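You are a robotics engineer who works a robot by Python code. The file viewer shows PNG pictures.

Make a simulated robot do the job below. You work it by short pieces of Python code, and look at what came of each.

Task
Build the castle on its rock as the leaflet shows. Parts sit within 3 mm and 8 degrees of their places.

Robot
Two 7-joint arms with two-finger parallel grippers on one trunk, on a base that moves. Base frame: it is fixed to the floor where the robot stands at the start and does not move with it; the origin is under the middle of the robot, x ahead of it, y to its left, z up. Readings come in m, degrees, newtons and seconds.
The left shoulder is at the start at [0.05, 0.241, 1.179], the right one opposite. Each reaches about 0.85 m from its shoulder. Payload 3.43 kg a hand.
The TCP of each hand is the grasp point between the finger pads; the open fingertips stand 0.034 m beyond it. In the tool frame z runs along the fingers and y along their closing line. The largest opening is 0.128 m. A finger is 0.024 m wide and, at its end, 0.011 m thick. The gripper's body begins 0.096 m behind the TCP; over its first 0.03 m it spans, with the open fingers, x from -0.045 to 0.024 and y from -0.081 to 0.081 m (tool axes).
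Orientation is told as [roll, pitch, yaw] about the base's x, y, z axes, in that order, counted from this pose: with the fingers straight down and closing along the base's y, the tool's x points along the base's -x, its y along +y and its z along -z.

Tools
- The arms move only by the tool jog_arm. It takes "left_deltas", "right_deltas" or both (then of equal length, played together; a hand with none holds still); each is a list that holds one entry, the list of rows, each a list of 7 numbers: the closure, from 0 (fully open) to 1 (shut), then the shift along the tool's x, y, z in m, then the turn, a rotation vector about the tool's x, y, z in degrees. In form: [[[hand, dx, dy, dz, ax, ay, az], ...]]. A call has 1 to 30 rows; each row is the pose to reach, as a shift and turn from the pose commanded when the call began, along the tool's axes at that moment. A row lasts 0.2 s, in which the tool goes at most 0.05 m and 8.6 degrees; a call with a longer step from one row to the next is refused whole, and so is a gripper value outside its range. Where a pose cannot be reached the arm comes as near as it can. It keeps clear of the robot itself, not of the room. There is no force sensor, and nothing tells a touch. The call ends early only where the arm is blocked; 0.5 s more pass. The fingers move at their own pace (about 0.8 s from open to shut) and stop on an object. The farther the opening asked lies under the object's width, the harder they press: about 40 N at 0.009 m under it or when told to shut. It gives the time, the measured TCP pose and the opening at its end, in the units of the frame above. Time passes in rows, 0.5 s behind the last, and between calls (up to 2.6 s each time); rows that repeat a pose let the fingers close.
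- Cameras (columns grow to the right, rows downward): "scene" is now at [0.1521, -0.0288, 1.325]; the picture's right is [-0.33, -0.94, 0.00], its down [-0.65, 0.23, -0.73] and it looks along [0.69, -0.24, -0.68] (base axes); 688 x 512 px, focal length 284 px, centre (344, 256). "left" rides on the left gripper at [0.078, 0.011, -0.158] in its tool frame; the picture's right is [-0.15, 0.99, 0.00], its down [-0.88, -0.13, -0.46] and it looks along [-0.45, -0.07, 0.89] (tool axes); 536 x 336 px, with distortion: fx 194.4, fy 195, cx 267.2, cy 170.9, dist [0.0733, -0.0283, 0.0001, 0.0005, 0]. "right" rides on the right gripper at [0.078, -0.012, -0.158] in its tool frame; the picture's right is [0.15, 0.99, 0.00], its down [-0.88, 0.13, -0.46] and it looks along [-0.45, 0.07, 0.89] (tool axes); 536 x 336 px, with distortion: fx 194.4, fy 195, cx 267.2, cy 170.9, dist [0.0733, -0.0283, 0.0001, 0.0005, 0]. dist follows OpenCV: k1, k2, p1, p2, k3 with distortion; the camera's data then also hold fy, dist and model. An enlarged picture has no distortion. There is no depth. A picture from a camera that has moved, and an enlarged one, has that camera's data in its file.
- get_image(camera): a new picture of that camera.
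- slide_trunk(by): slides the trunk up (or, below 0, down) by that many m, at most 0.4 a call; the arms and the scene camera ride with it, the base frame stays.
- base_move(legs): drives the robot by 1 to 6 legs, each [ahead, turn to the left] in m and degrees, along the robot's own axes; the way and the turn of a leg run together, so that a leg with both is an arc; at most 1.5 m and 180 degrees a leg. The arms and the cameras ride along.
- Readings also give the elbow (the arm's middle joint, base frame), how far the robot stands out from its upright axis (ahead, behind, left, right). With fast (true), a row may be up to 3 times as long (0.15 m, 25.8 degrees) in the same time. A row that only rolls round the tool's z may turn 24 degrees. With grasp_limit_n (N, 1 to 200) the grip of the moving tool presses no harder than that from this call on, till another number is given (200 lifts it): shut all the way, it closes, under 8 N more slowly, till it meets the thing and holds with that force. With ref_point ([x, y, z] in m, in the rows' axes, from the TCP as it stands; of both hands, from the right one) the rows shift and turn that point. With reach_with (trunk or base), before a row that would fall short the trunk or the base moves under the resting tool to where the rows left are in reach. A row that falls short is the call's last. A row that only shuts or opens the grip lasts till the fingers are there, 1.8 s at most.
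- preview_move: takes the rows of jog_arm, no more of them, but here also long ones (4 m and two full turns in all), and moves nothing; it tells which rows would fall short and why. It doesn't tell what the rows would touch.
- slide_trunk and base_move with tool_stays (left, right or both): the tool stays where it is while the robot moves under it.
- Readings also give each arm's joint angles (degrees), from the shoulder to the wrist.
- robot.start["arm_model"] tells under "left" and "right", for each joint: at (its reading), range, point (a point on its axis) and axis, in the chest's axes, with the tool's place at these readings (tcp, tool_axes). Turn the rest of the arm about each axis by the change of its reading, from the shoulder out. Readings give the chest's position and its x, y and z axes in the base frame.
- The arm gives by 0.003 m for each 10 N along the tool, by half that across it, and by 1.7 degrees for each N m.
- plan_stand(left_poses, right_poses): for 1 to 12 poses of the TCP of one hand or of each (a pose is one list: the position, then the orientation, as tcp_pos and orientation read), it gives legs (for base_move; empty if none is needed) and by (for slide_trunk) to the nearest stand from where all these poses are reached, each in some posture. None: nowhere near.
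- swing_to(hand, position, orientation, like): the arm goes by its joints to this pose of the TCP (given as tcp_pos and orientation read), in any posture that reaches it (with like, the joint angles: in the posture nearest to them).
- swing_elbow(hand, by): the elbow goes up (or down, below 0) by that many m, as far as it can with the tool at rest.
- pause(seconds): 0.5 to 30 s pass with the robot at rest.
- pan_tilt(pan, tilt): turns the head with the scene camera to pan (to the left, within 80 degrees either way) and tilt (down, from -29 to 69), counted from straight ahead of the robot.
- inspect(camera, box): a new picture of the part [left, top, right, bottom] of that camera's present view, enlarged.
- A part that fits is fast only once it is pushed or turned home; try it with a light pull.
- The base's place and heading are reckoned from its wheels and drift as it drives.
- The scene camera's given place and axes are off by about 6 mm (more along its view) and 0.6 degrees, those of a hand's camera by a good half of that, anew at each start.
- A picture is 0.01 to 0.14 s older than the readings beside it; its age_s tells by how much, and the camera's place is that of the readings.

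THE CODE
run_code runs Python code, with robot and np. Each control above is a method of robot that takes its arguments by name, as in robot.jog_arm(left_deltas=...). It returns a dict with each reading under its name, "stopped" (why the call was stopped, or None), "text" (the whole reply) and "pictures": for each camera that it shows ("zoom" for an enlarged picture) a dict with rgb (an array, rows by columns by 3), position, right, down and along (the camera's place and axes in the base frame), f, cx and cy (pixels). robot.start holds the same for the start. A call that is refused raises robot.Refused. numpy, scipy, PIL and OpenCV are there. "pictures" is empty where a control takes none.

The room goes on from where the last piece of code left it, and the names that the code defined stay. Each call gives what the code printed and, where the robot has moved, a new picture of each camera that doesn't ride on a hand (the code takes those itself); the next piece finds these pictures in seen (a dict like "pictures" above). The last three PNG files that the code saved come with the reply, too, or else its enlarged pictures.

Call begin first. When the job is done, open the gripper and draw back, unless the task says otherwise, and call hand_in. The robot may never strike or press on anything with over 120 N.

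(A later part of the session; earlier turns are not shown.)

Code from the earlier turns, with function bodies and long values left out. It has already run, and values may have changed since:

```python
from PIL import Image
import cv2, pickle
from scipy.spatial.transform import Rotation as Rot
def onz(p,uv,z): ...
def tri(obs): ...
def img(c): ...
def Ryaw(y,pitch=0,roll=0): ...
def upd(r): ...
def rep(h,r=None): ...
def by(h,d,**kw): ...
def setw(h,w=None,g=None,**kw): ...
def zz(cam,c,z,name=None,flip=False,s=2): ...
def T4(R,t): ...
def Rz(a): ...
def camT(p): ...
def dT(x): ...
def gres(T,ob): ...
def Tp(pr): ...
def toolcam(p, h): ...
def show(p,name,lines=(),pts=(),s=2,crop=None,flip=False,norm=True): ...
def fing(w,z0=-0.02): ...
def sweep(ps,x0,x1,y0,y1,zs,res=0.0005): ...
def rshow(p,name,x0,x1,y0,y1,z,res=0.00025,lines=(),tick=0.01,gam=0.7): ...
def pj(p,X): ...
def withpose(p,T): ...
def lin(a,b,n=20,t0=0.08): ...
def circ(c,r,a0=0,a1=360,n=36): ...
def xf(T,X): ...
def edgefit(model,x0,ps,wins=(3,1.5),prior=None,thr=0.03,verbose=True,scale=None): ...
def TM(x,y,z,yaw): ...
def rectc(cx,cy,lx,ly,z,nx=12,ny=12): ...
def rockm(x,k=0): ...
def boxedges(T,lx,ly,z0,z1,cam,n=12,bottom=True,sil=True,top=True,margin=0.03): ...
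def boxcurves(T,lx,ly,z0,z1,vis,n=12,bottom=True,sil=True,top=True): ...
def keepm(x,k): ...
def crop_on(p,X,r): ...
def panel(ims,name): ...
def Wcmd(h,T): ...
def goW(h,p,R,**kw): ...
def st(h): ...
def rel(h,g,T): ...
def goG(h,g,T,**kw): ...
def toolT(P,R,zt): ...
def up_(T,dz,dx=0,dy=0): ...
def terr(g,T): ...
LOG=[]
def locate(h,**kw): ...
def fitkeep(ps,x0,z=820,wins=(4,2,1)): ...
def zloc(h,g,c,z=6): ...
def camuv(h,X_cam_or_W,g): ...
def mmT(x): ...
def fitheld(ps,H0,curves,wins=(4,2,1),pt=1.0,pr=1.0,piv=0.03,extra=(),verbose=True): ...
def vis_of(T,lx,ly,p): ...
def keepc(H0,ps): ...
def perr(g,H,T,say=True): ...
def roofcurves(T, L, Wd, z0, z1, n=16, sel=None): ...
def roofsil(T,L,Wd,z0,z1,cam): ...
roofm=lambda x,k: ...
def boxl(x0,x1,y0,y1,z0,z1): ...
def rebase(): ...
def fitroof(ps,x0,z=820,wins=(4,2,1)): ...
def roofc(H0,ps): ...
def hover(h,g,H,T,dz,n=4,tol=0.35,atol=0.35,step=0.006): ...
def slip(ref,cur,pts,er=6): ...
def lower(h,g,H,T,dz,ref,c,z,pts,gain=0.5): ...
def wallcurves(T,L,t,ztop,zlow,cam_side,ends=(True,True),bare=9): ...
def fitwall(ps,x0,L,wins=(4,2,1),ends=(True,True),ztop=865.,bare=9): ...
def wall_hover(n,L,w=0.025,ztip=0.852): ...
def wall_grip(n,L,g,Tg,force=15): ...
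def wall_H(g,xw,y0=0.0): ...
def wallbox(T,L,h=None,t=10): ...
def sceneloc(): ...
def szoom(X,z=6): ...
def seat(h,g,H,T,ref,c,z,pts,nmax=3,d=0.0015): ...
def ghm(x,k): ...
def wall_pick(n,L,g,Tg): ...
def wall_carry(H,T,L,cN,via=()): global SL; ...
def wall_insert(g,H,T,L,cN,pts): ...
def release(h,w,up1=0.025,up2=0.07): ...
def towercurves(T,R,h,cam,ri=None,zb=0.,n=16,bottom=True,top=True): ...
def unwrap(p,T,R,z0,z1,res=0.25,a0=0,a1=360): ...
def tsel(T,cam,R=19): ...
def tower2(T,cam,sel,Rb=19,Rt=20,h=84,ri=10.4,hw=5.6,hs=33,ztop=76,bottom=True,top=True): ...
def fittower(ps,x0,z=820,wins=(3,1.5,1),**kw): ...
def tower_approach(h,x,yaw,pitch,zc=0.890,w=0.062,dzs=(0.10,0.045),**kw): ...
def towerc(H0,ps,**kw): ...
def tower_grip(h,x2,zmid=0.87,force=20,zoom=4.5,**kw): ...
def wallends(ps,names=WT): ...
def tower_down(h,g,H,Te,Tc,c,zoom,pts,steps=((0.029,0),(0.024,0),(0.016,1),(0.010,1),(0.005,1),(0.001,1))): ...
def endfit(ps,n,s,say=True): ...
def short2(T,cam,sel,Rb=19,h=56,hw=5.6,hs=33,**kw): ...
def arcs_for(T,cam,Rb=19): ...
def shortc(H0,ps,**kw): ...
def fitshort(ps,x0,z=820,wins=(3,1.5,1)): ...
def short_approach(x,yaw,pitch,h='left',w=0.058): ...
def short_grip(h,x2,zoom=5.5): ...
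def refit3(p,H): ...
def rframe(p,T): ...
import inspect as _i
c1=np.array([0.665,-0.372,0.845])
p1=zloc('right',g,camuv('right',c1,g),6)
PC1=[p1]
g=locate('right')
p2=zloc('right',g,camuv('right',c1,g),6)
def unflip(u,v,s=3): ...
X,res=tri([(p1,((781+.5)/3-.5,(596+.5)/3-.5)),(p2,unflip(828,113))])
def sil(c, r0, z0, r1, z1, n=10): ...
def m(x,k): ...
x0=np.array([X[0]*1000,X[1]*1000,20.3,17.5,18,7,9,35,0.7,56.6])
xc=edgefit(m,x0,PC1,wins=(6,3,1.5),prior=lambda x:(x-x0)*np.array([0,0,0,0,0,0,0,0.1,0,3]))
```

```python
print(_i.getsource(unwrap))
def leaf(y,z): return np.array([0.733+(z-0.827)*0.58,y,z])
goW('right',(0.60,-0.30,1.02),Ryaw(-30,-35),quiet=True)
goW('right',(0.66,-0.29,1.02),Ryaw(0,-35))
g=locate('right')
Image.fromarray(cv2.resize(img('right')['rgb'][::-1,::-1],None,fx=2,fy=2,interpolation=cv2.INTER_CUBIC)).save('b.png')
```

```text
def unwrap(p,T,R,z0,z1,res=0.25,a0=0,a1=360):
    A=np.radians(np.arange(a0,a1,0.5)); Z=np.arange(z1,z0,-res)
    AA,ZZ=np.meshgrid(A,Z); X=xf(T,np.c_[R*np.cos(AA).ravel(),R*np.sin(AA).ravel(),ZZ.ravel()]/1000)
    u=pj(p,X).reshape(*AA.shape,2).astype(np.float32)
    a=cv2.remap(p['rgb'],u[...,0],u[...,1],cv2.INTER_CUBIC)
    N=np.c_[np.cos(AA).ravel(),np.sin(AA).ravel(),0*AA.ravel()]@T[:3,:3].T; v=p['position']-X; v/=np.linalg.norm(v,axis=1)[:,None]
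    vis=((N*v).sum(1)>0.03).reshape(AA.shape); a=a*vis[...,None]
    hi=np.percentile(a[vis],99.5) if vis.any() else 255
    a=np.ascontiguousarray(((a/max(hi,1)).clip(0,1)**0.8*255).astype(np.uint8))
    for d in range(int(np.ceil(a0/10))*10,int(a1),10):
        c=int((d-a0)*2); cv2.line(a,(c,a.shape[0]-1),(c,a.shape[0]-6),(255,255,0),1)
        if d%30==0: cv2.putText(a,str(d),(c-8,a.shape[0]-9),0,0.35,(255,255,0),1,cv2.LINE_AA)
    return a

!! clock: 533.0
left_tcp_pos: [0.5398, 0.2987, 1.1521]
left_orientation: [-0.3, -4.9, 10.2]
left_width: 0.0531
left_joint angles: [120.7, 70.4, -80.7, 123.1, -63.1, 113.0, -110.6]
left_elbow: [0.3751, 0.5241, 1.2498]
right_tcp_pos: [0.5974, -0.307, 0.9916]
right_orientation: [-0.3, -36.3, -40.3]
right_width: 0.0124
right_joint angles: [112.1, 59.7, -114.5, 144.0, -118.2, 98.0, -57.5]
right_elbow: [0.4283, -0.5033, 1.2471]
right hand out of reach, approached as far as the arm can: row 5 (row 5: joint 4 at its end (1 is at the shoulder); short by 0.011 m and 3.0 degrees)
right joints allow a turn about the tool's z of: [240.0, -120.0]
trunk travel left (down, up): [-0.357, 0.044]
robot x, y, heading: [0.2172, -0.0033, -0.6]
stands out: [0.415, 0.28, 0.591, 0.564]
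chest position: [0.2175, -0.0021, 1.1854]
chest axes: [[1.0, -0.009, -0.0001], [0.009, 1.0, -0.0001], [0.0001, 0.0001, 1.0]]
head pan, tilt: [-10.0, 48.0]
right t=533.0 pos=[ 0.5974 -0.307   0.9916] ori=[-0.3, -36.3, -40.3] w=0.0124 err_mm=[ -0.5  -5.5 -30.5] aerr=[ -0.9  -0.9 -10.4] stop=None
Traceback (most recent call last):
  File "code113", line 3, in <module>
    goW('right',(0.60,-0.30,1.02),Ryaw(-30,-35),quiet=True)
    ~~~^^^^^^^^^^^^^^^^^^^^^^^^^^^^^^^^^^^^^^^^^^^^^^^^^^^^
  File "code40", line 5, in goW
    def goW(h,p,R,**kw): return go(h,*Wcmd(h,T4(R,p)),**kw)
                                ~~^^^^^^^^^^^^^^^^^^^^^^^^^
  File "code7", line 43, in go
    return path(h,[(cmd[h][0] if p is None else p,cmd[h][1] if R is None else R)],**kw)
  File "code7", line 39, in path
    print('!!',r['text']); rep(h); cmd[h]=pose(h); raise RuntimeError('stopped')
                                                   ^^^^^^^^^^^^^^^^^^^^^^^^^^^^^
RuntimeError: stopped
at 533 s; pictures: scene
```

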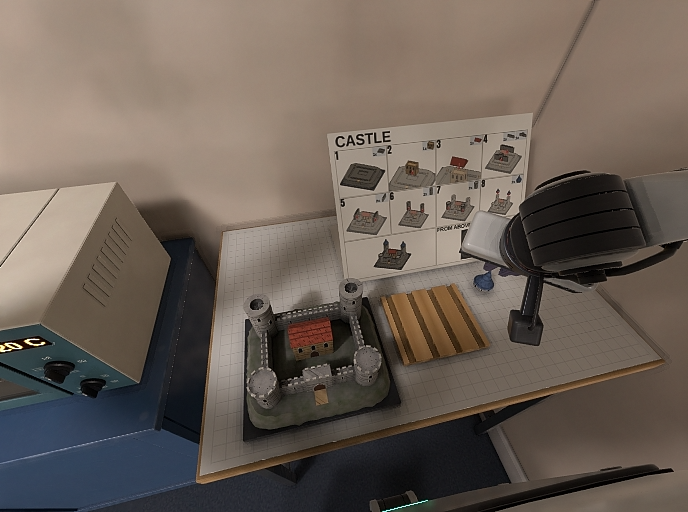

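```python
goW('right',(0.66,-0.29,1.01),Ryaw(-25,-20),quiet=True)
goW('right',(0.71,-0.26,0.99),Ryaw(-5,-22)); st('right')
g=locate('right')
Image.fromarray(cv2.resize(img('right')['rgb'][::-1,::-1],None,fx=2,fy=2,interpolation=cv2.INTER_CUBIC)).save('b.png')
pa=zloc('right',g,camuv('right',leaf(-0.185,0.875),g),5); pb=zloc('right',g,camuv('right',leaf(-0.44,0.955),g),6)
show(pa,'a.png',s=3,flip=True); show(pb,'c.png',s=3,flip=True)
```

```text
right t=536.0 pos=[ 0.7063 -0.2613  0.9892] ori=[-0.4, -21.6, -4.4] w=0.0124 err_mm=[-1.7  0.3 -2.9] aerr=[-0.3  0.4  0.6] stop=None
q [109.0, 56.5, -109.0, 116.4, -101.9, 73.5, -114.3] elbow [0.4437, -0.4938, 1.2426] out [0.516, 0.28, 0.591, 0.557]
n=286 inl=284 rms=0.052 shift=[ 0.1 -0.6  0. ] rot=[ 0.   -0.02 -0.01] sd=[0.02 0.03 0.01]
tool W [ 708.4415 -260.0702  986.9634] [ -0.3946 -21.6201  -4.4098]
at 537 s; pictures: scene, b.png, a.png, c.png
```

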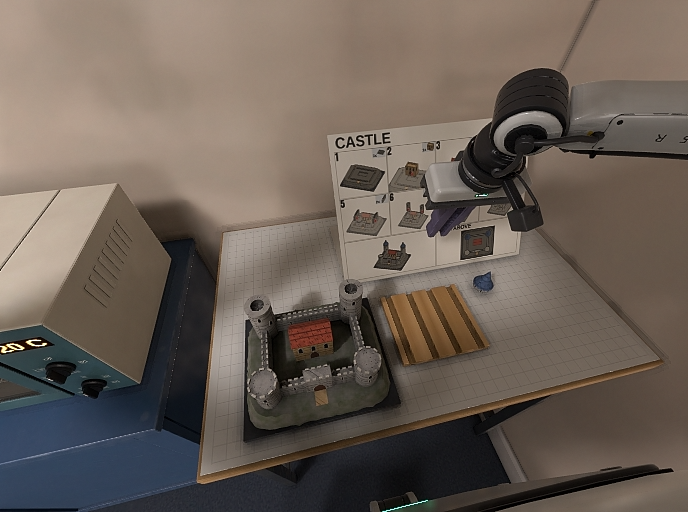

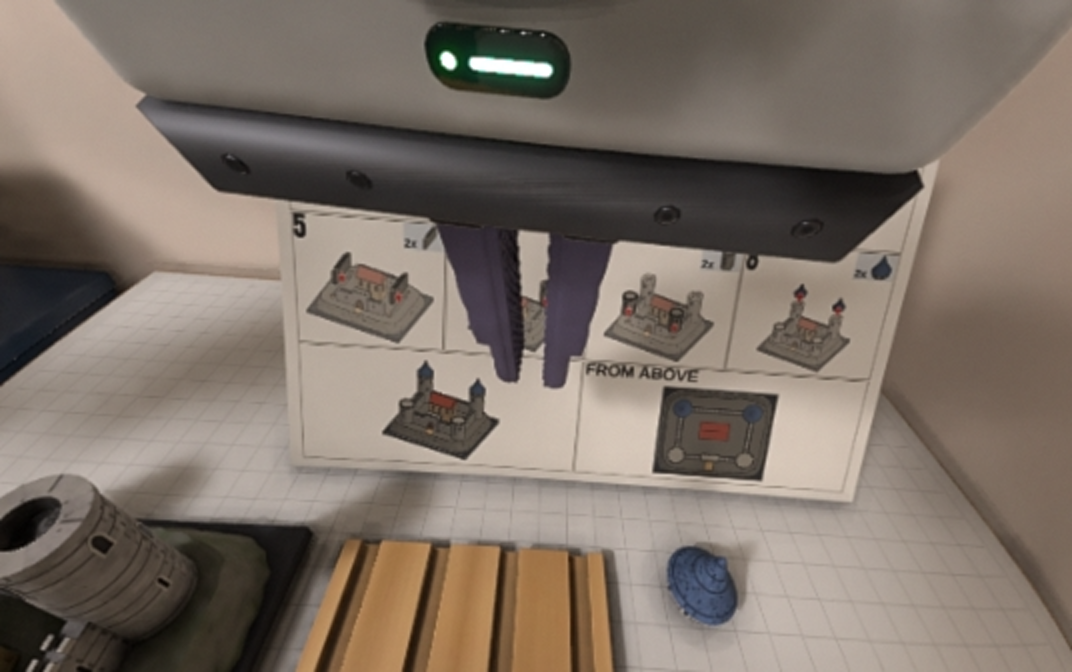

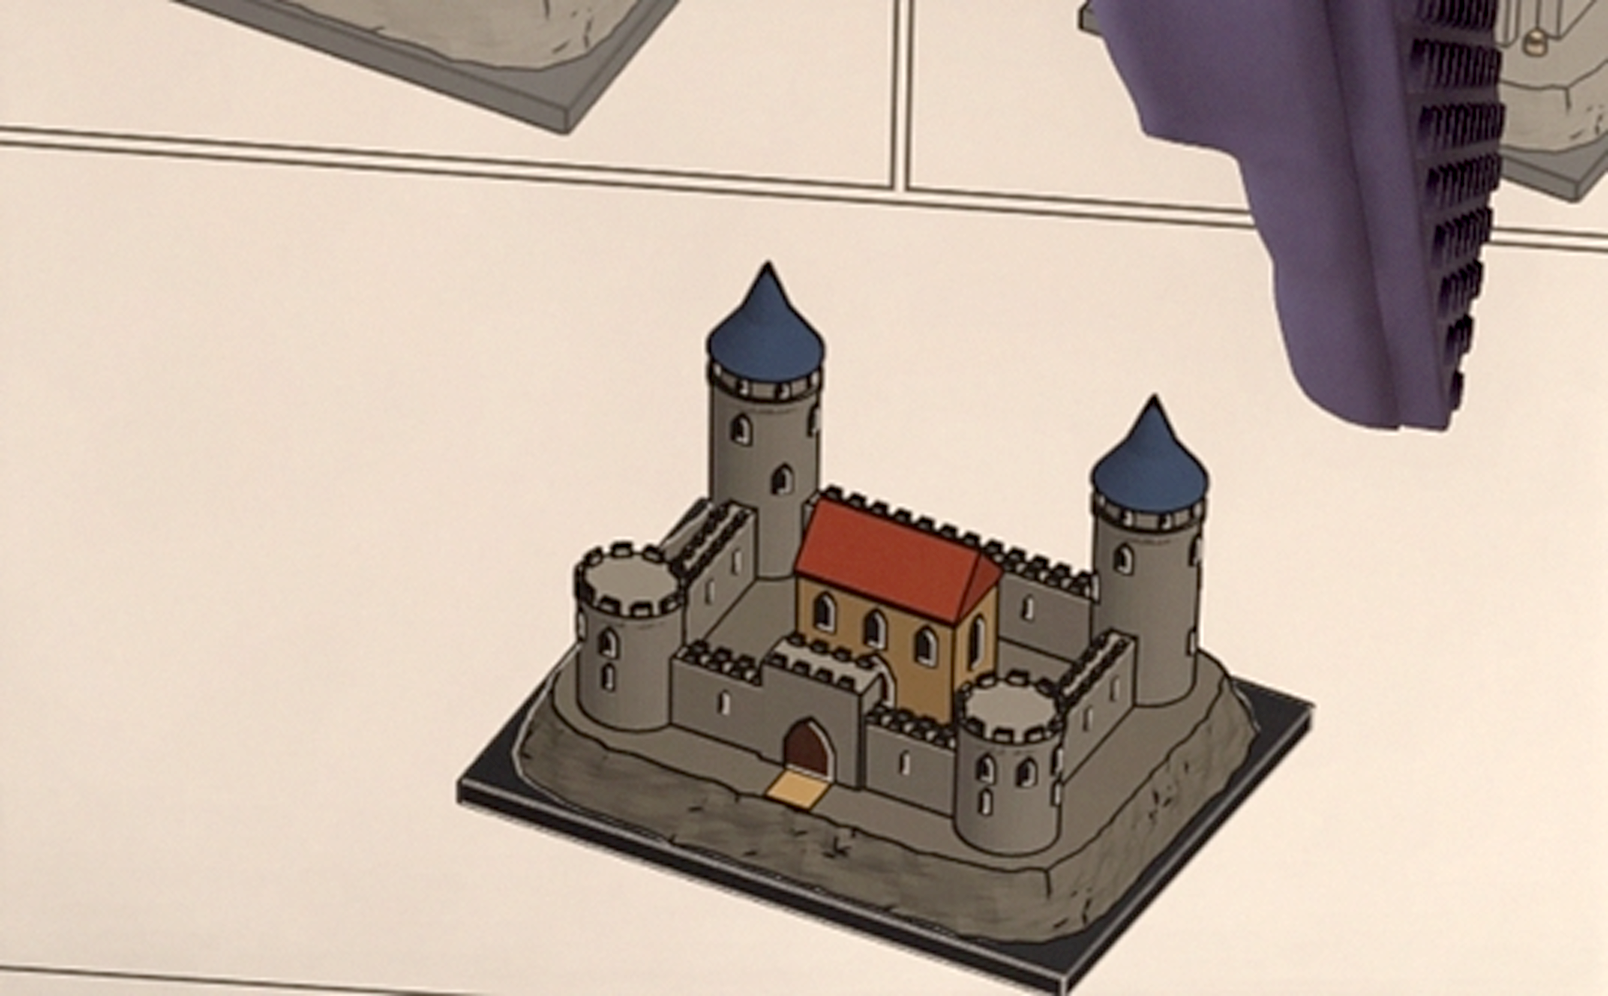

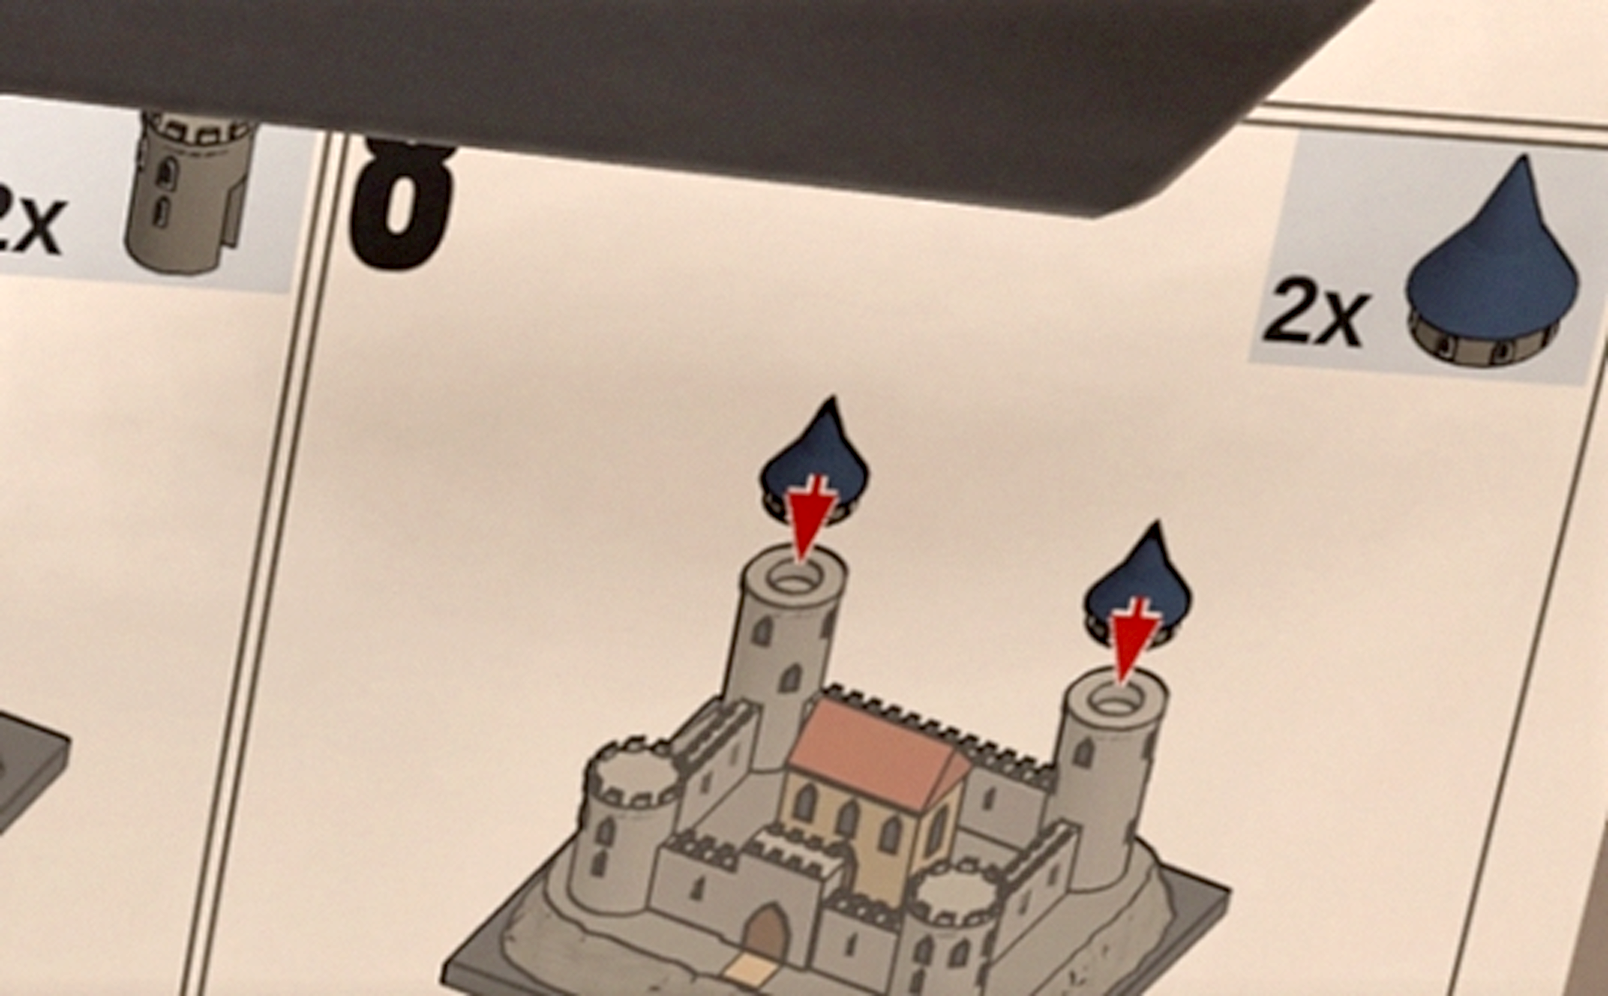

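```python
TC1=TM(xc[0],xc[1],820,0)
a=unwrap(p2,TC1,17.9,4,17,res=0.15,a0=30,a1=210); Image.fromarray(cv2.resize(a,None,fx=4,fy=4,interpolation=cv2.INTER_CUBIC)).save('a.png')
CONE=dict(Re=20.37,ze=17.1,Rd=17.5,zd=7.5,Rm=8.9,zm=34.24,Rt=0.53,zt=56.6)
def conec(T,cam,drum=False,wide=0):
    C=CONE; c=xf(np.linalg.inv(T),np.array(cam))*1000; az=np.degrees(np.arctan2(c[1],c[0])); d=np.hypot(c[0],c[1])
    rc=C['Re']+(C['Rm']-C['Re'])*(c[2]-C['ze'])/(C['zm']-C['ze'])
    ha=180 if abs(rc)>0.97*d else np.degrees(np.arccos(rc/d))
    cs=[circ((0,0,C['ze']),C['Re'],az-ha+3,az+ha-3,50)]+sil(c,C['Re'],C['ze'],C['Rm'],C['zm'])+sil(c,C['Rm'],C['zm'],C['Rt'],C['zt'])
    return [xf(T,q/1000) for q in cs]
goW('right',(0.664,-0.34,0.98),Ryaw(-5,-5),quiet=True)
setw('right',0.062)
goW('right',(0.664,-0.374,0.935),Ryaw(0,0),step=0.02); st('right')
g=locate('right')
p3=zloc('right',g,camuv('right',[0.664,-0.374,0.845],g),6)
x=edgefit(lambda x,k: conec(TM(x[0],x[1],820,0),p3['position']),xc[:2],[p3],wins=(4,2,1))
show(p3,'b.png',conec(TM(x[0],x[1],820,0),p3['position']),s=2)
```

```text
right t=539.6 pos=[ 0.6611 -0.3428  0.9797] ori=[-0.1, -4.7, -4.6] w=0.0621 err_mm=[-0.8 -1.2 -2.4] aerr=[-0.1  0.3  0.5] stop=None
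right t=540.8 pos=[ 0.6595 -0.3776  0.9346] ori=[0.0, 0.2, 0.1] w=0.0621 err_mm=[-2.3 -2.  -2.5] aerr=[0.  0.2 0.2] stop=None
q [103.5, 66.6, -110.2, 101.3, -86.2, 81.5, -147.1] elbow [0.3977, -0.5195, 1.2153] out [0.494, 0.28, 0.591, 0.584]
n=306 inl=306 rms=0.026 shift=[-0.1  0.8  0.1] rot=[ 0.03 -0.02 -0.03] sd=[0.01 0.01 0.  ]
tool W [ 661.7772 -375.2285  932.819 ] [-0.0729  0.183   0.168 ]
n 49 of 50 inl 49 med 0.18 x [ 663.91 -373.96] sd [0.02 0.02]
at 541 s; pictures: scene, a.png, b.png
```

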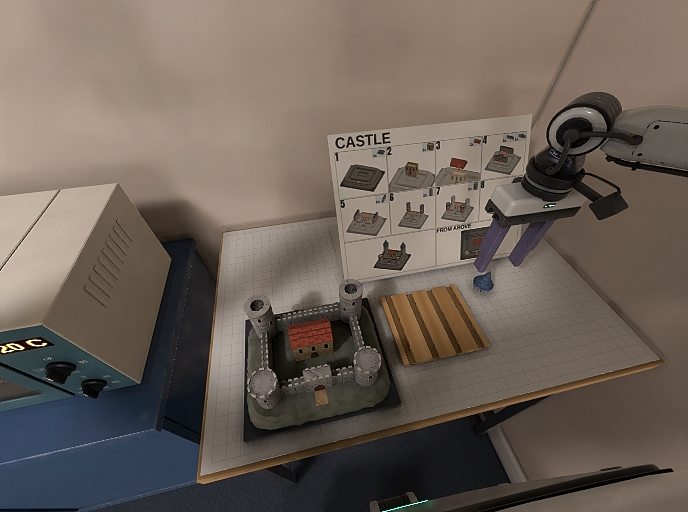

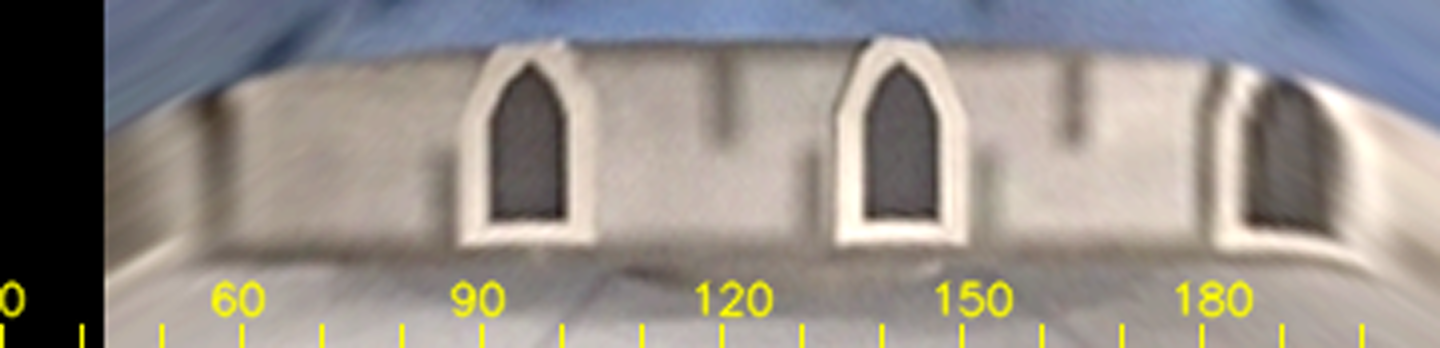

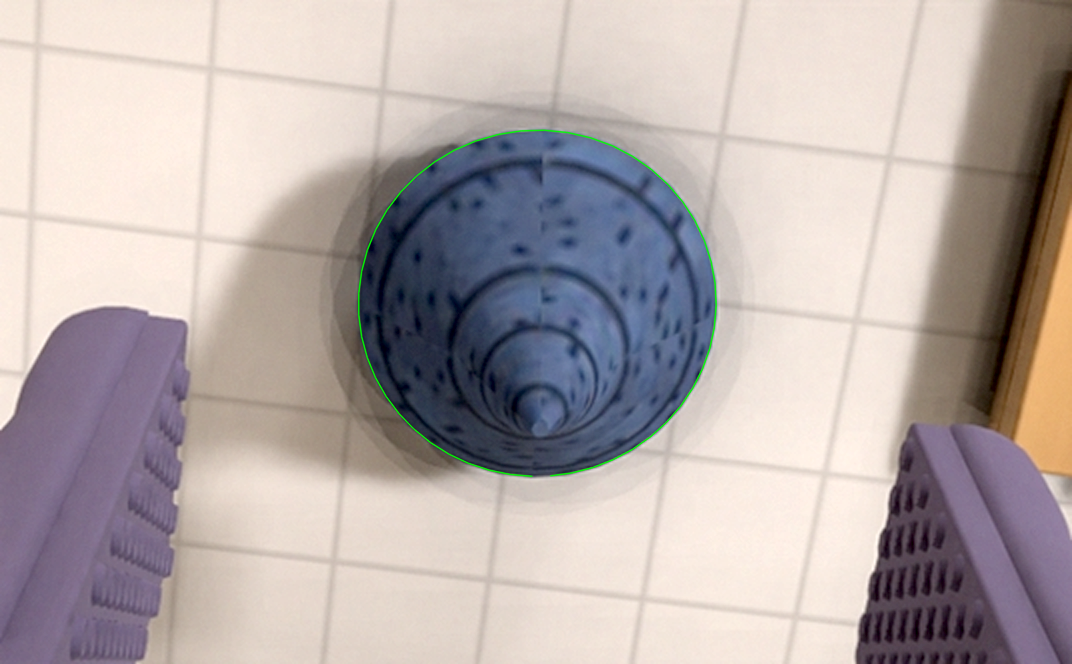

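```python
TC1=TM(663.93,-373.98,820,7)
setw('right',0.056)
TG=toolT((0.66393,-0.37398,0.8305),Ryaw(7,0),0.034)
goG('right',g,up_(TG,0.028),step=0.012,quiet=True); g=locate('right',verbose=False); terr(g,TG)
goG('right',g,up_(TG,0.012),step=0.006,quiet=True); g=locate('right',verbose=False); terr(g,TG)
goG('right',g,TG,step=0.004,quiet=True); g=locate('right',verbose=False); e,a=terr(g,TG)
if np.abs(e).max()>0.5:
    goG('right',g,TG,step=0.004,quiet=True); g=locate('right',verbose=False); e,a=terr(g,TG)
cC=camuv('right',[0.664,-0.374,0.848],g); print(cC)
p4=zloc('right',g,cC,5.5)
x=edgefit(lambda x,k: conec(TM(x[0],x[1],820,0),p4['position']),xc[:2],[p4],wins=(4,2,1))
show(p4,'b.png',conec(TM(x[0],x[1],820,0),p4['position']),s=2)
```

```text
right t=542.0 pos=[ 0.6597 -0.3776  0.9348] ori=[-0.1, 0.2, 0.1] w=0.0572 err_mm=[-2.1 -2.  -2.3] aerr=[-0.1  0.2  0.2] stop=None
tool err mm [ 1.54  0.28 25.16] deg [-0.15  0.03  0.36]
tool err mm [-1.35 -0.24 15.28] deg [-0.11  0.08  0.37]
tool err mm [ 1.4  -0.22  3.1 ] deg [ 0.84 -0.86 -0.8 ]
tool err mm [-1.5  -0.31 -3.81] deg [-0.57  0.73 -0.3 ]
[269.0468 163.4907]
n 25 of 70 inl 16 med 0.45 x [ 663.44 -374.05] sd [0.03 0.03]
at 548 s; pictures: scene, b.png
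```

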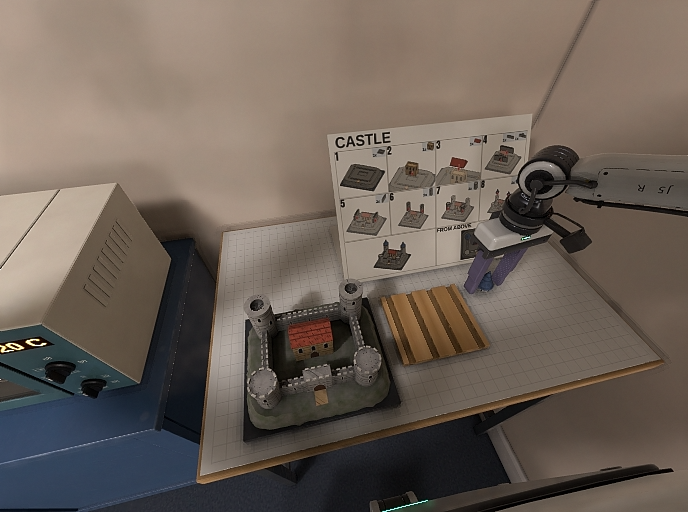

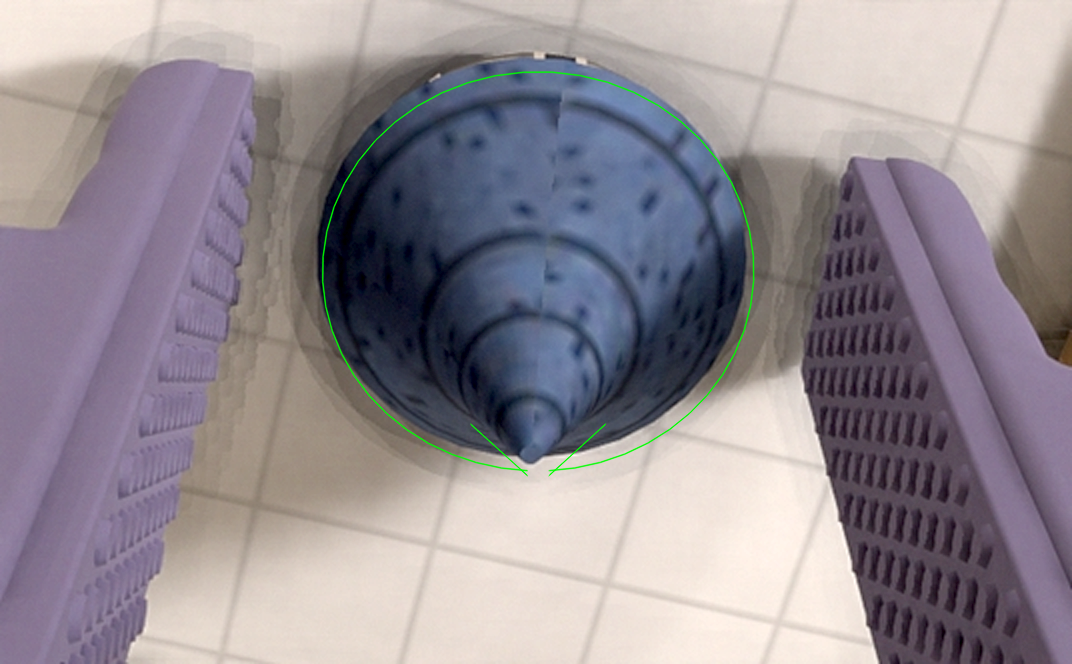

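```python
for i in range(4):
    r=upd(robot.pause(seconds=0.7)); rep('right'); print(r['right_joint angles'],r['chest position'])
    g=locate('right',verbose=False); terr(g,TG)
print(r['text'])
p4=zloc('right',g,cC,5.5)
x=edgefit(lambda x,k: conec(TM(x[0],x[1],820,0),p4['position']),xc[:2],[p4],wins=(8,4,2,1))
show(p4,'b.png',conec(TM(x[0],x[1],820,0),p4['position']),s=2)
```

```text
right t=548.9 pos=[ 0.6606 -0.3742  0.8639] ori=[-0.7, 0.7, 7.0] w=0.0562 err_mm=[-2.  -0.2 -1.4] aerr=[-0.3  0.   0.2] stop=None
[97.1, 63.5, -115.1, 98.5, -89.7, 71.9, -153.1] [0.2172, -0.0018, 1.1878]
tool err mm [-1.47 -0.35 -3.8 ] deg [-0.56  0.74 -0.3 ]
right t=550.1 pos=[ 0.6606 -0.3741  0.8638] ori=[-0.7, 0.7, 7.0] w=0.0562 err_mm=[-2.  -0.1 -1.5] aerr=[-0.3  0.   0.2] stop=None
[97.1, 63.5, -115.1, 98.5, -89.7, 71.9, -153.1] [0.2172, -0.0018, 1.1878]
tool err mm [-1.44 -0.32 -3.81] deg [-0.55  0.76 -0.3 ]
right t=551.3 pos=[ 0.6606 -0.3741  0.8638] ori=[-0.7, 0.7, 7.0] w=0.0562 err_mm=[-2.  -0.1 -1.5] aerr=[-0.3  0.   0.2] stop=None
[97.1, 63.5, -115.1, 98.5, -89.7, 71.9, -153.1] [0.2172, -0.0018, 1.1878]
tool err mm [-1.46 -0.34 -3.78] deg [-0.57  0.7  -0.31]
right t=552.5 pos=[ 0.6606 -0.3741  0.8638] ori=[-0.7, 0.7, 7.0] w=0.0562 err_mm=[-2.  -0.1 -1.5] aerr=[-0.3  0.   0.2] stop=None
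[97.1, 63.5, -115.1, 98.5, -89.7, 71.9, -153.1] [0.2172, -0.0018, 1.1878]
tool err mm [-1.46 -0.35 -3.77] deg [-0.56  0.72 -0.31]
clock: 552.5
left_tcp_pos: [0.5393, 0.2986, 1.1523]
left_orientation: [-0.2, -4.9, 10.2]
left_width: 0.0531
left_joint angles: [120.6, 70.5, -80.8, 123.4, -63.3, 112.8, -110.6]
left_elbow: [0.3794, 0.5251, 1.2536]
right_tcp_pos: [0.6606, -0.3741, 0.8638]
right_orientation: [-0.7, 0.7, 7.0]
right_width: 0.0562
right_joint angles: [97.1, 63.5, -115.1, 98.5, -89.7, 71.9, -153.1]
right_elbow: [0.4205, -0.5148, 1.1942]
trunk travel left (down, up): [-0.357, 0.044]
robot x, y, heading: [0.2172, -0.0033, -0.6]
stands out: [0.498, 0.28, 0.591, 0.578]
chest position: [0.2172, -0.0018, 1.1878]
chest axes: [[1.0, -0.0091, 0.0], [0.0091, 1.0, 0.0], [0.0, 0.0, 1.0]]
head pan, tilt: [-10.0, 48.0]
n 52 of 70 inl 33 med 0.46 x [ 662.09 -374.91] sd [0.03 0.03]
at 553 s; pictures: scene, b.png
```

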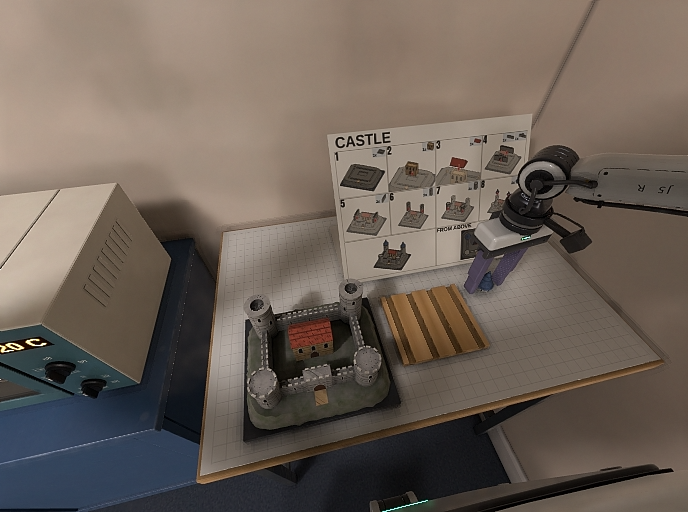

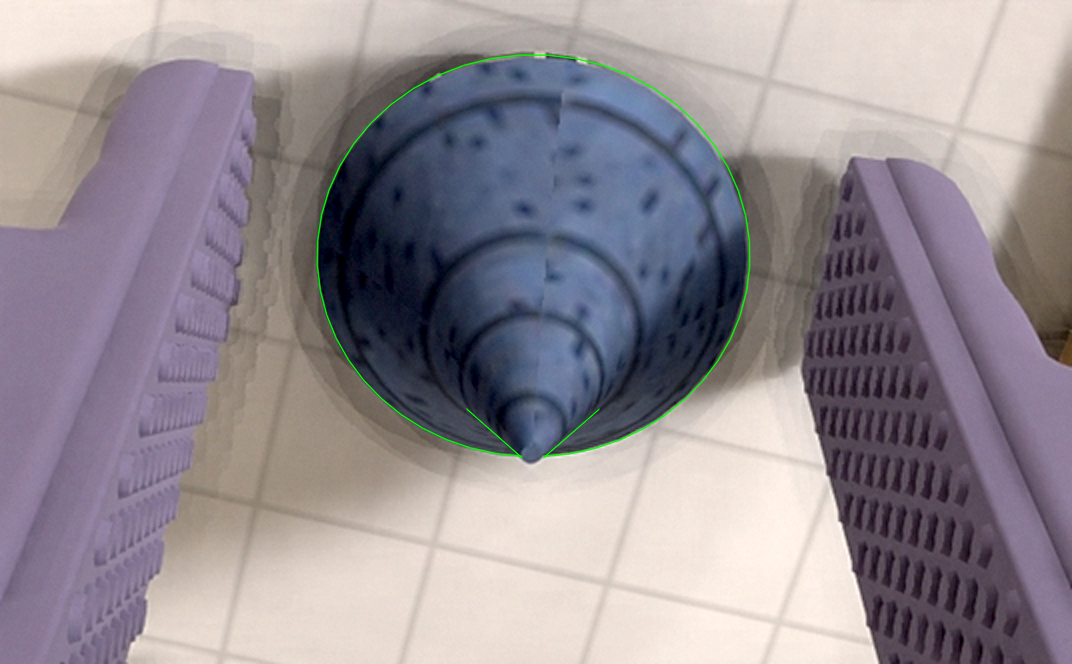

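```python
g=locate('right')
p4=zloc('right',g,cC,3)
Ls=[]
print([k for k in g.keys()])
for q in LOG[-14:]:
    B=q['tool']@np.linalg.inv(Tp(q['meas'])); print(np.round((q['tool'][:3,3]-q['meas'][0])*1000,2),np.round((q['meas'][0]-q['cmd'][0])*1000,2),np.round(np.degrees(Rot.from_matrix(B[:3,:3]).as_rotvec()),2))
```

```text
n=15 inl=15 rms=0.015 shift=[-0.1 -1.8 -0.9] rot=[ 0.21  0.11 -0.42] sd=[0.02 0.03 0.01]
tool W [ 662.4695 -374.3091  860.7134] [-0.4768  0.7871  6.6896]
['rgb', 'position', 'right', 'down', 'along', 'f', 'cx', 'cy', 'cam', 'infos', 'cmd', 'meas', 'w', 'ob', 'T0', 'tool']
[ 2.27  1.08 -2.76] [-0.64 -0.71  1.79] [0.02 0.16 0.23]
[ 1.8   0.9  -2.31] [ 1.   -0.48  0.79] [-0.04  0.05  0.06]
[ 1.72  0.92 -2.26] [ 1.1  -0.58  0.79] [-0.05  0.02  0.15]
[ 2.14  1.03 -2.04] [-1.72  0.55 -3.11] [ 0.   -0.02  0.09]
[ 2.18  2.37 -1.98] [-2.21 -2.04 -2.31] [ 0.03 -0.02  0.07]
[ 2.87  1.4  -4.64] [-1.5  -0.82 -2.5 ] [-0.03 -0.05  0.36]
[ 1.38  0.98 -2.32] [-1.41 -0.71 -1.53] [ 0.   -0.    0.37]
[ 2.33  0.8  -0.7 ] [-1.05 -0.81 -0.06] [ 0.54 -0.89 -0.31]
[ 1.83 -0.19 -3.11] [-2.02 -0.11 -1.47] [ 0.21  0.12 -0.31]
[ 1.86 -0.13 -3.1 ] [-2.02 -0.21 -1.47] [ 0.22  0.13 -0.31]
[ 1.89 -0.2  -3.11] [-2.02 -0.11 -1.47] [ 0.23  0.15 -0.31]
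[ 1.87 -0.22 -3.08] [-2.02 -0.11 -1.47] [ 0.21  0.09 -0.31]
[ 1.87 -0.23 -3.07] [-2.02 -0.11 -1.47] [ 0.22  0.11 -0.32]
[ 1.87 -0.21 -3.09] [-2.02 -0.11 -1.47] [ 0.21  0.11 -0.31]
at 554 s; pictures: scene, 1761_zoom.png, 1762_zoom.png, 1763_zoom.png
```

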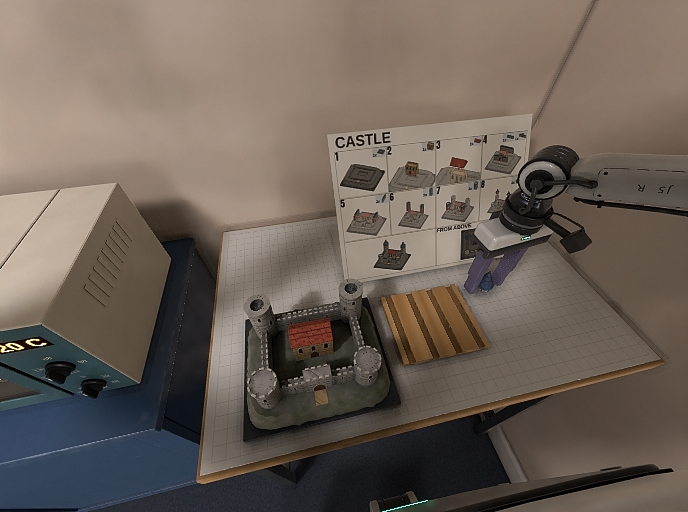

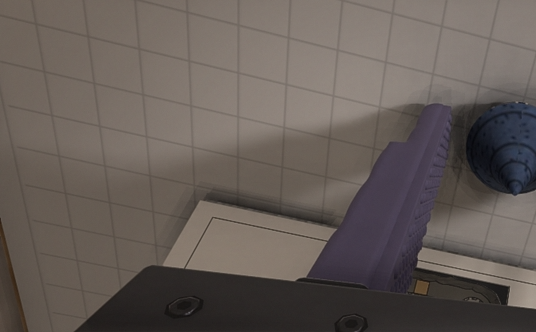

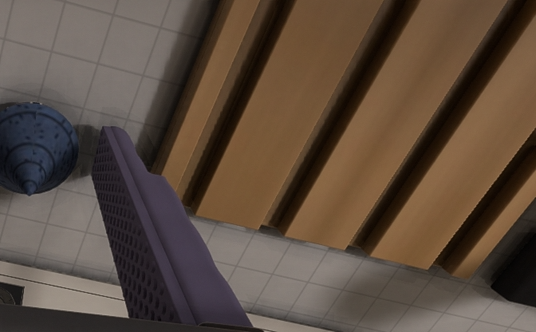

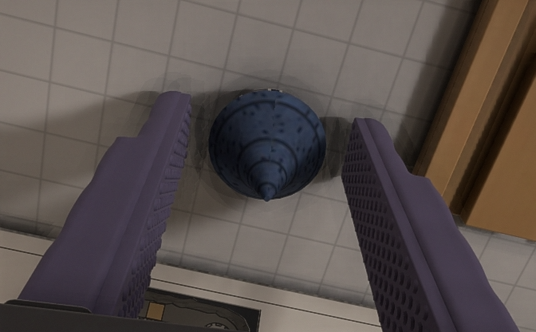

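```python
Image.fromarray(g['rgb']).save('a.png')
```

```text
at 554 s; pictures: a.png
```

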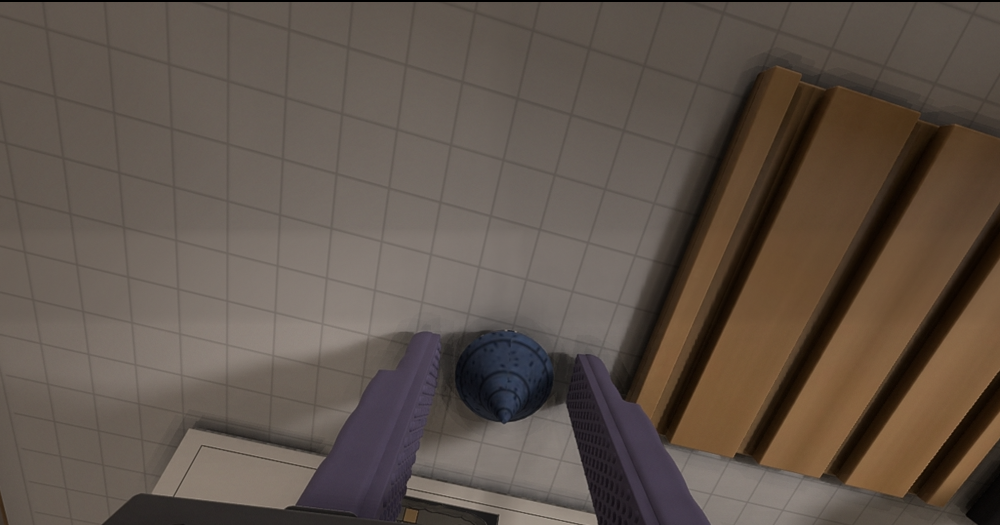

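```python
import linecache,re
TGrip=TG.copy()
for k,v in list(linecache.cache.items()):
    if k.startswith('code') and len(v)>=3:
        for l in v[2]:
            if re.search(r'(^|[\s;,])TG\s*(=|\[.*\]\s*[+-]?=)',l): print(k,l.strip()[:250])
good=[q for q in LOG[-60:-10]]
print([len(q['ob'][0]) for q in LOG[-20:]])
```

```text
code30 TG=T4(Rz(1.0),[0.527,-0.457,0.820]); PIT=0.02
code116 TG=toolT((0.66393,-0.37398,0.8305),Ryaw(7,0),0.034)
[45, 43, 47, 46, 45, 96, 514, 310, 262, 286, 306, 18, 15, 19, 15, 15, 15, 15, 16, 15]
at 554 s; pictures: none, as the robot has not moved
```

```python
TG=T4(Rz(1.0),[0.527,-0.457,0.820])
for q in LOG[-14:-9]: print(np.round(np.median(np.abs(gres(camT(q),q['ob'])[0])),3),end=' ')
del LOG[-9:]
g=locate('right'); terr(g,TGrip)
p4=zloc('right',g,cC,5.5)
x=edgefit(lambda x,k: conec(TM(x[0],x[1],820,0),p4['position']),xc[:2],[p4],wins=(8,4,2,1))
show(p4,'b.png',conec(TM(x[0],x[1],820,0),p4['position']),s=2)
```

```text
0.024 0.028 0.025 0.021 0.017 n=202 inl=202 rms=0.024 shift=[ 0.9 -1.5  0.9] rot=[ 0.22  0.13 -0.07] sd=[0.01 0.01 0.  ]
tool W [ 663.3521 -373.5352  862.5316] [-0.4639  0.8019  7.036 ]
tool err mm [-0.58  0.44 -1.97] deg [-0.56  0.74  0.04]
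n 60 of 70 inl 52 med 0.26 x [ 663.85 -374.03] sd [0.02 0.02]
at 554 s; pictures: scene, b.png
```

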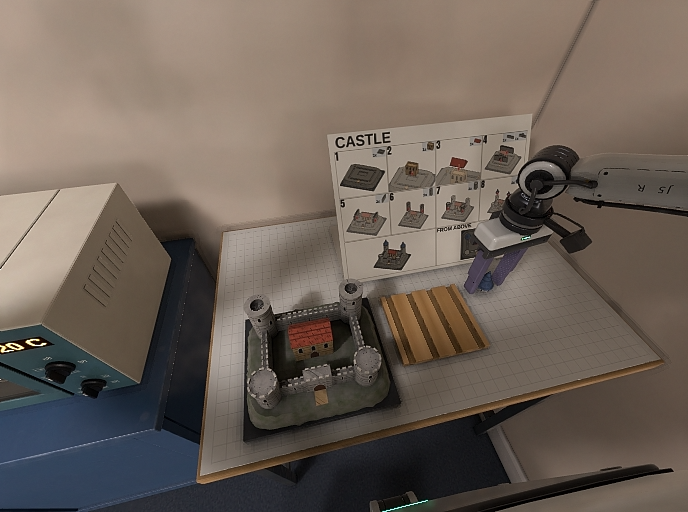

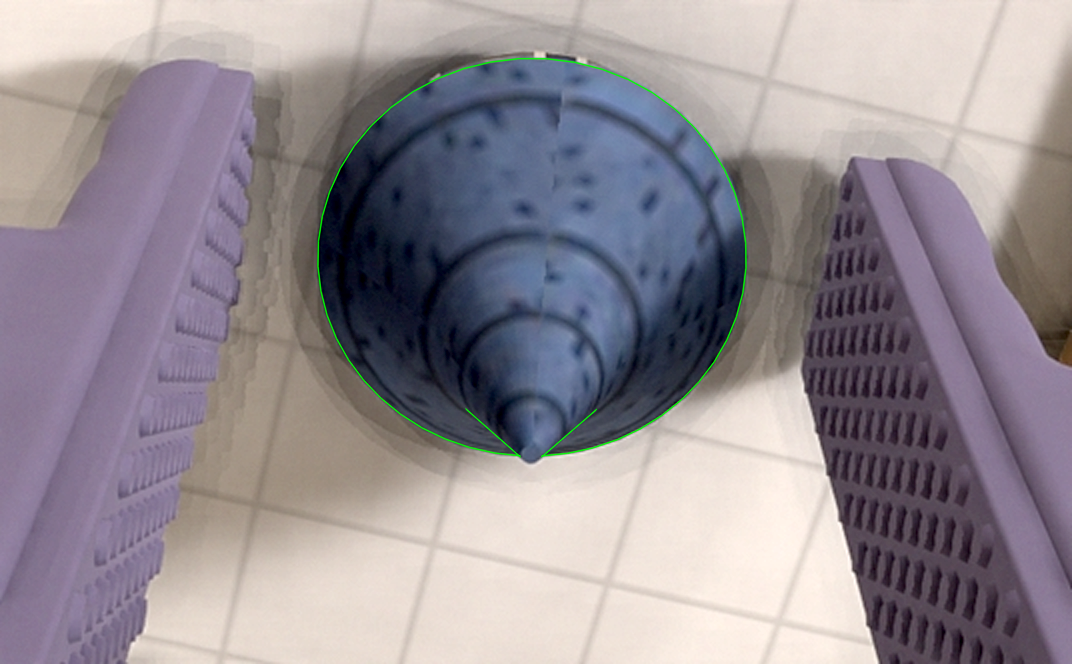

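```python
for i in range(3):
    goG('right',g,TGrip,step=0.003,quiet=True); g=locate('right',verbose=False); e,a=terr(g,TGrip)
    if np.abs(e).max()<0.5: break
setw('right',g=1.0,grasp_limit_n=14)
g=locate('right'); terr(g,TGrip)
HC0=np.linalg.inv(g['tool'])@TC1
cC=camuv('right',[0.664,-0.374,0.845],g)
pt=toolcam(zz('right',cC,6),'right')
def conefit(ps,H0,**kw):
    return fitheld(ps,H0,lambda T,k,ex: conec(T,ps[k]['position']),piv=0.0171,**kw)
HC,x,m=conefit([pt],HC0,pt=1.5,pr=2.0)
show(pt,'b.png',m(x,0),s=2)
```

```text
tool err mm [-0.68  0.05  0.19] deg [-0.15  0.15  0.04]
tool err mm [ 0.31 -0.05  0.15] deg [-0.16  0.16  0.05]
right t=557.9 pos=[ 0.6625 -0.3756  0.8678] ori=[-0.1, 0.1, 6.9] w=0.0394 err_mm=[-1.4 -1.1  0.7] aerr=[-0.3  0.4  0.2] stop=None
n=205 inl=205 rms=0.023 shift=[-0.4 -0.5 -1.1] rot=[0.08 0.04 0.04] sd=[0.01 0.01 0.  ]
tool W [ 664.193  -374.2732  864.5842] [-0.0164  0.1261  7.046 ]
tool err mm [ 0.26 -0.29  0.08] deg [-0.03  0.12  0.05]
n 62 of 70 inl 55 med 0.18 x [-0.22 -0.26  0.38 -0.33  0.06  0.  ] sd [0.06 0.02 0.13 0.06 0.05 2.  ]
at 558 s; pictures: scene, b.png
```

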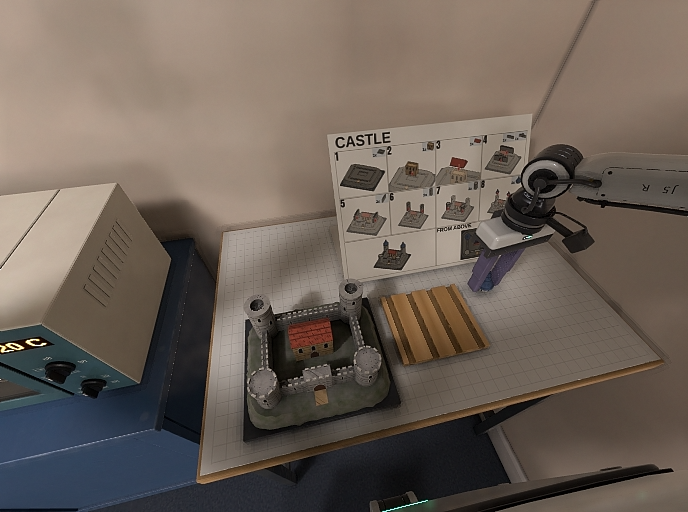

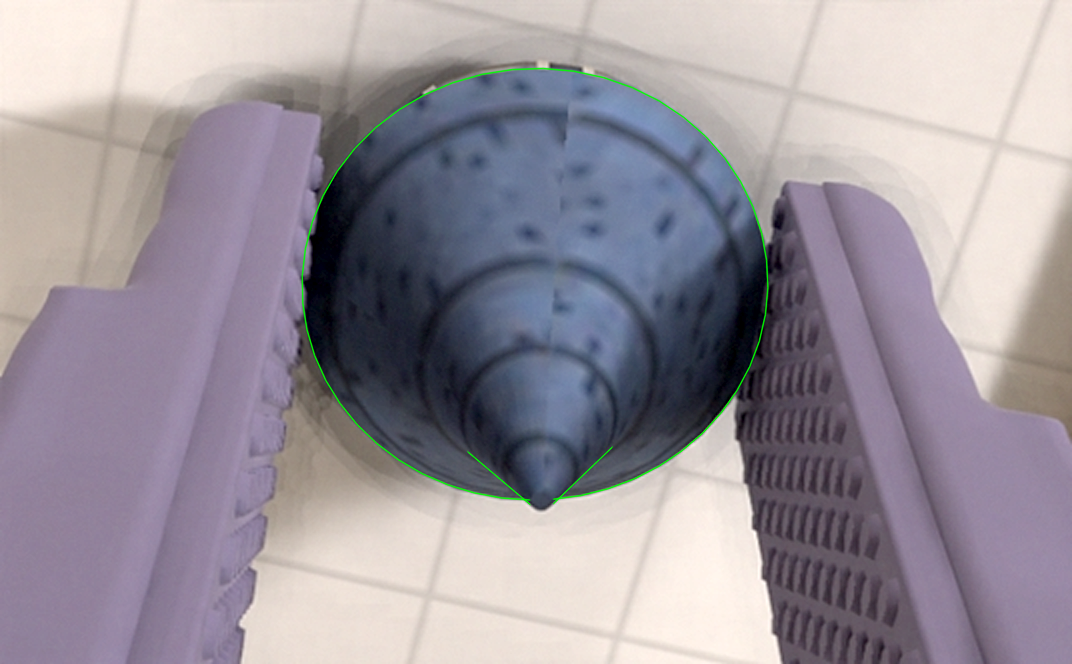

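```python
ptsC=[xf(HC,circ((0,0,0.0171),0.0195))]
by('right',(0,0,0.02),step=0.005,quiet=True)
slip(pt,zz('right',cC,6),ptsC)
goW('right',(0.655,-0.36,1.05),Ryaw(5,0),step=0.025,quiet=True)
goW('right',(0.63,-0.14,1.05),Ryaw(1,0),step=0.025,quiet=True)
g=locate('right'); PT=[zloc('right',g,camuv('right',[0.6315,-0.079,0.92],g),4),zloc('right',g,camuv('right',[0.629,0.07,0.92],g),6)]
goW('right',(0.63,0.0,1.05),Ryaw(1,0),step=0.025); st('right')
g=locate('right'); PT+=[zloc('right',g,camuv('right',[0.6315,-0.079,0.92],g),4),zloc('right',g,camuv('right',[0.629,0.07,0.92],g),4)]
pt2=toolcam(zz('right',cC,6),'right'); slip(pt,pt2,ptsC)
def topfit(ps,x0,z=944):
    def m(x,k):
        c=ps[k]['position']*1000; az=np.degrees(np.arctan2(c[1]-x[1],c[0]-x[0]))
        return [circ((x[0],x[1],x[2]),x[3],0,350,36)/1000,circ((x[0],x[1],x[2]),x[4],az+90,az+270,30)/1000]
    x0=np.array([x0[0],x0[1],z,10.4,20]); x=edgefit(m,x0,ps,wins=(4,2,1),prior=lambda x:(x-x0)*np.array([0,0,0.3,0.3,0.3])); return x,m
xr,mr=topfit(PT[0::2],(631.45,-79.4)); xl,ml=topfit(PT[1::2],(629.25,70.4))
panel([show(p,None,(mr(xr,k//2) if k%2==0 else ml(xl,k//2)),s=2,crop=crop_on(p,(xr if k%2==0 else xl)[:3]/1000,110)) for k,p in enumerate(PT)],'a.png')
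```

```text
slip: cc 0.98 mean [0. 0.] max 0.01 mm
n=399 inl=391 rms=0.055 shift=[-2.  0. -0.] rot=[-0.04 -0.12  0.05] sd=[0.03 0.05 0.01]
tool W [ 628.5933 -141.2237 1047.7128] [0.1541 0.1825 1.3492]
right t=565.8 pos=[ 0.6257 -0.0012  1.053 ] ori=[-0.5, 0.4, 1.2] w=0.0394 err_mm=[-2.8  0.3  0.9] aerr=[-0.5  0.4  0.3] stop=None
q [114.7, 11.6, -100.2, 93.3, -65.8, 84.6, -103.4] elbow [0.5471, -0.2886, 1.3104] out [0.454, 0.28, 0.59, 0.341]
n=229 inl=226 rms=0.037 shift=[ 0.2  0.  -0.8] rot=[-0.03  0.08  0.02] sd=[0.03 0.03 0.01]
tool W [ 627.2853   -0.118  1050.042 ] [-0.2249  0.2848  1.3207]
slip: cc 0.91 mean [0.   0.03] max 0.05 mm
n 129 of 132 inl 128 med 0.11 x [631.49 -79.3  944.2   10.42  19.93] sd [0.03 0.02 0.08 0.02 0.03]
n 136 of 132 inl 135 med 0.12 x [629.33  70.41 944.35  10.44  19.99] sd [0.02 0.04 0.06 0.02 0.03]
at 566 s; pictures: scene, a.png
```

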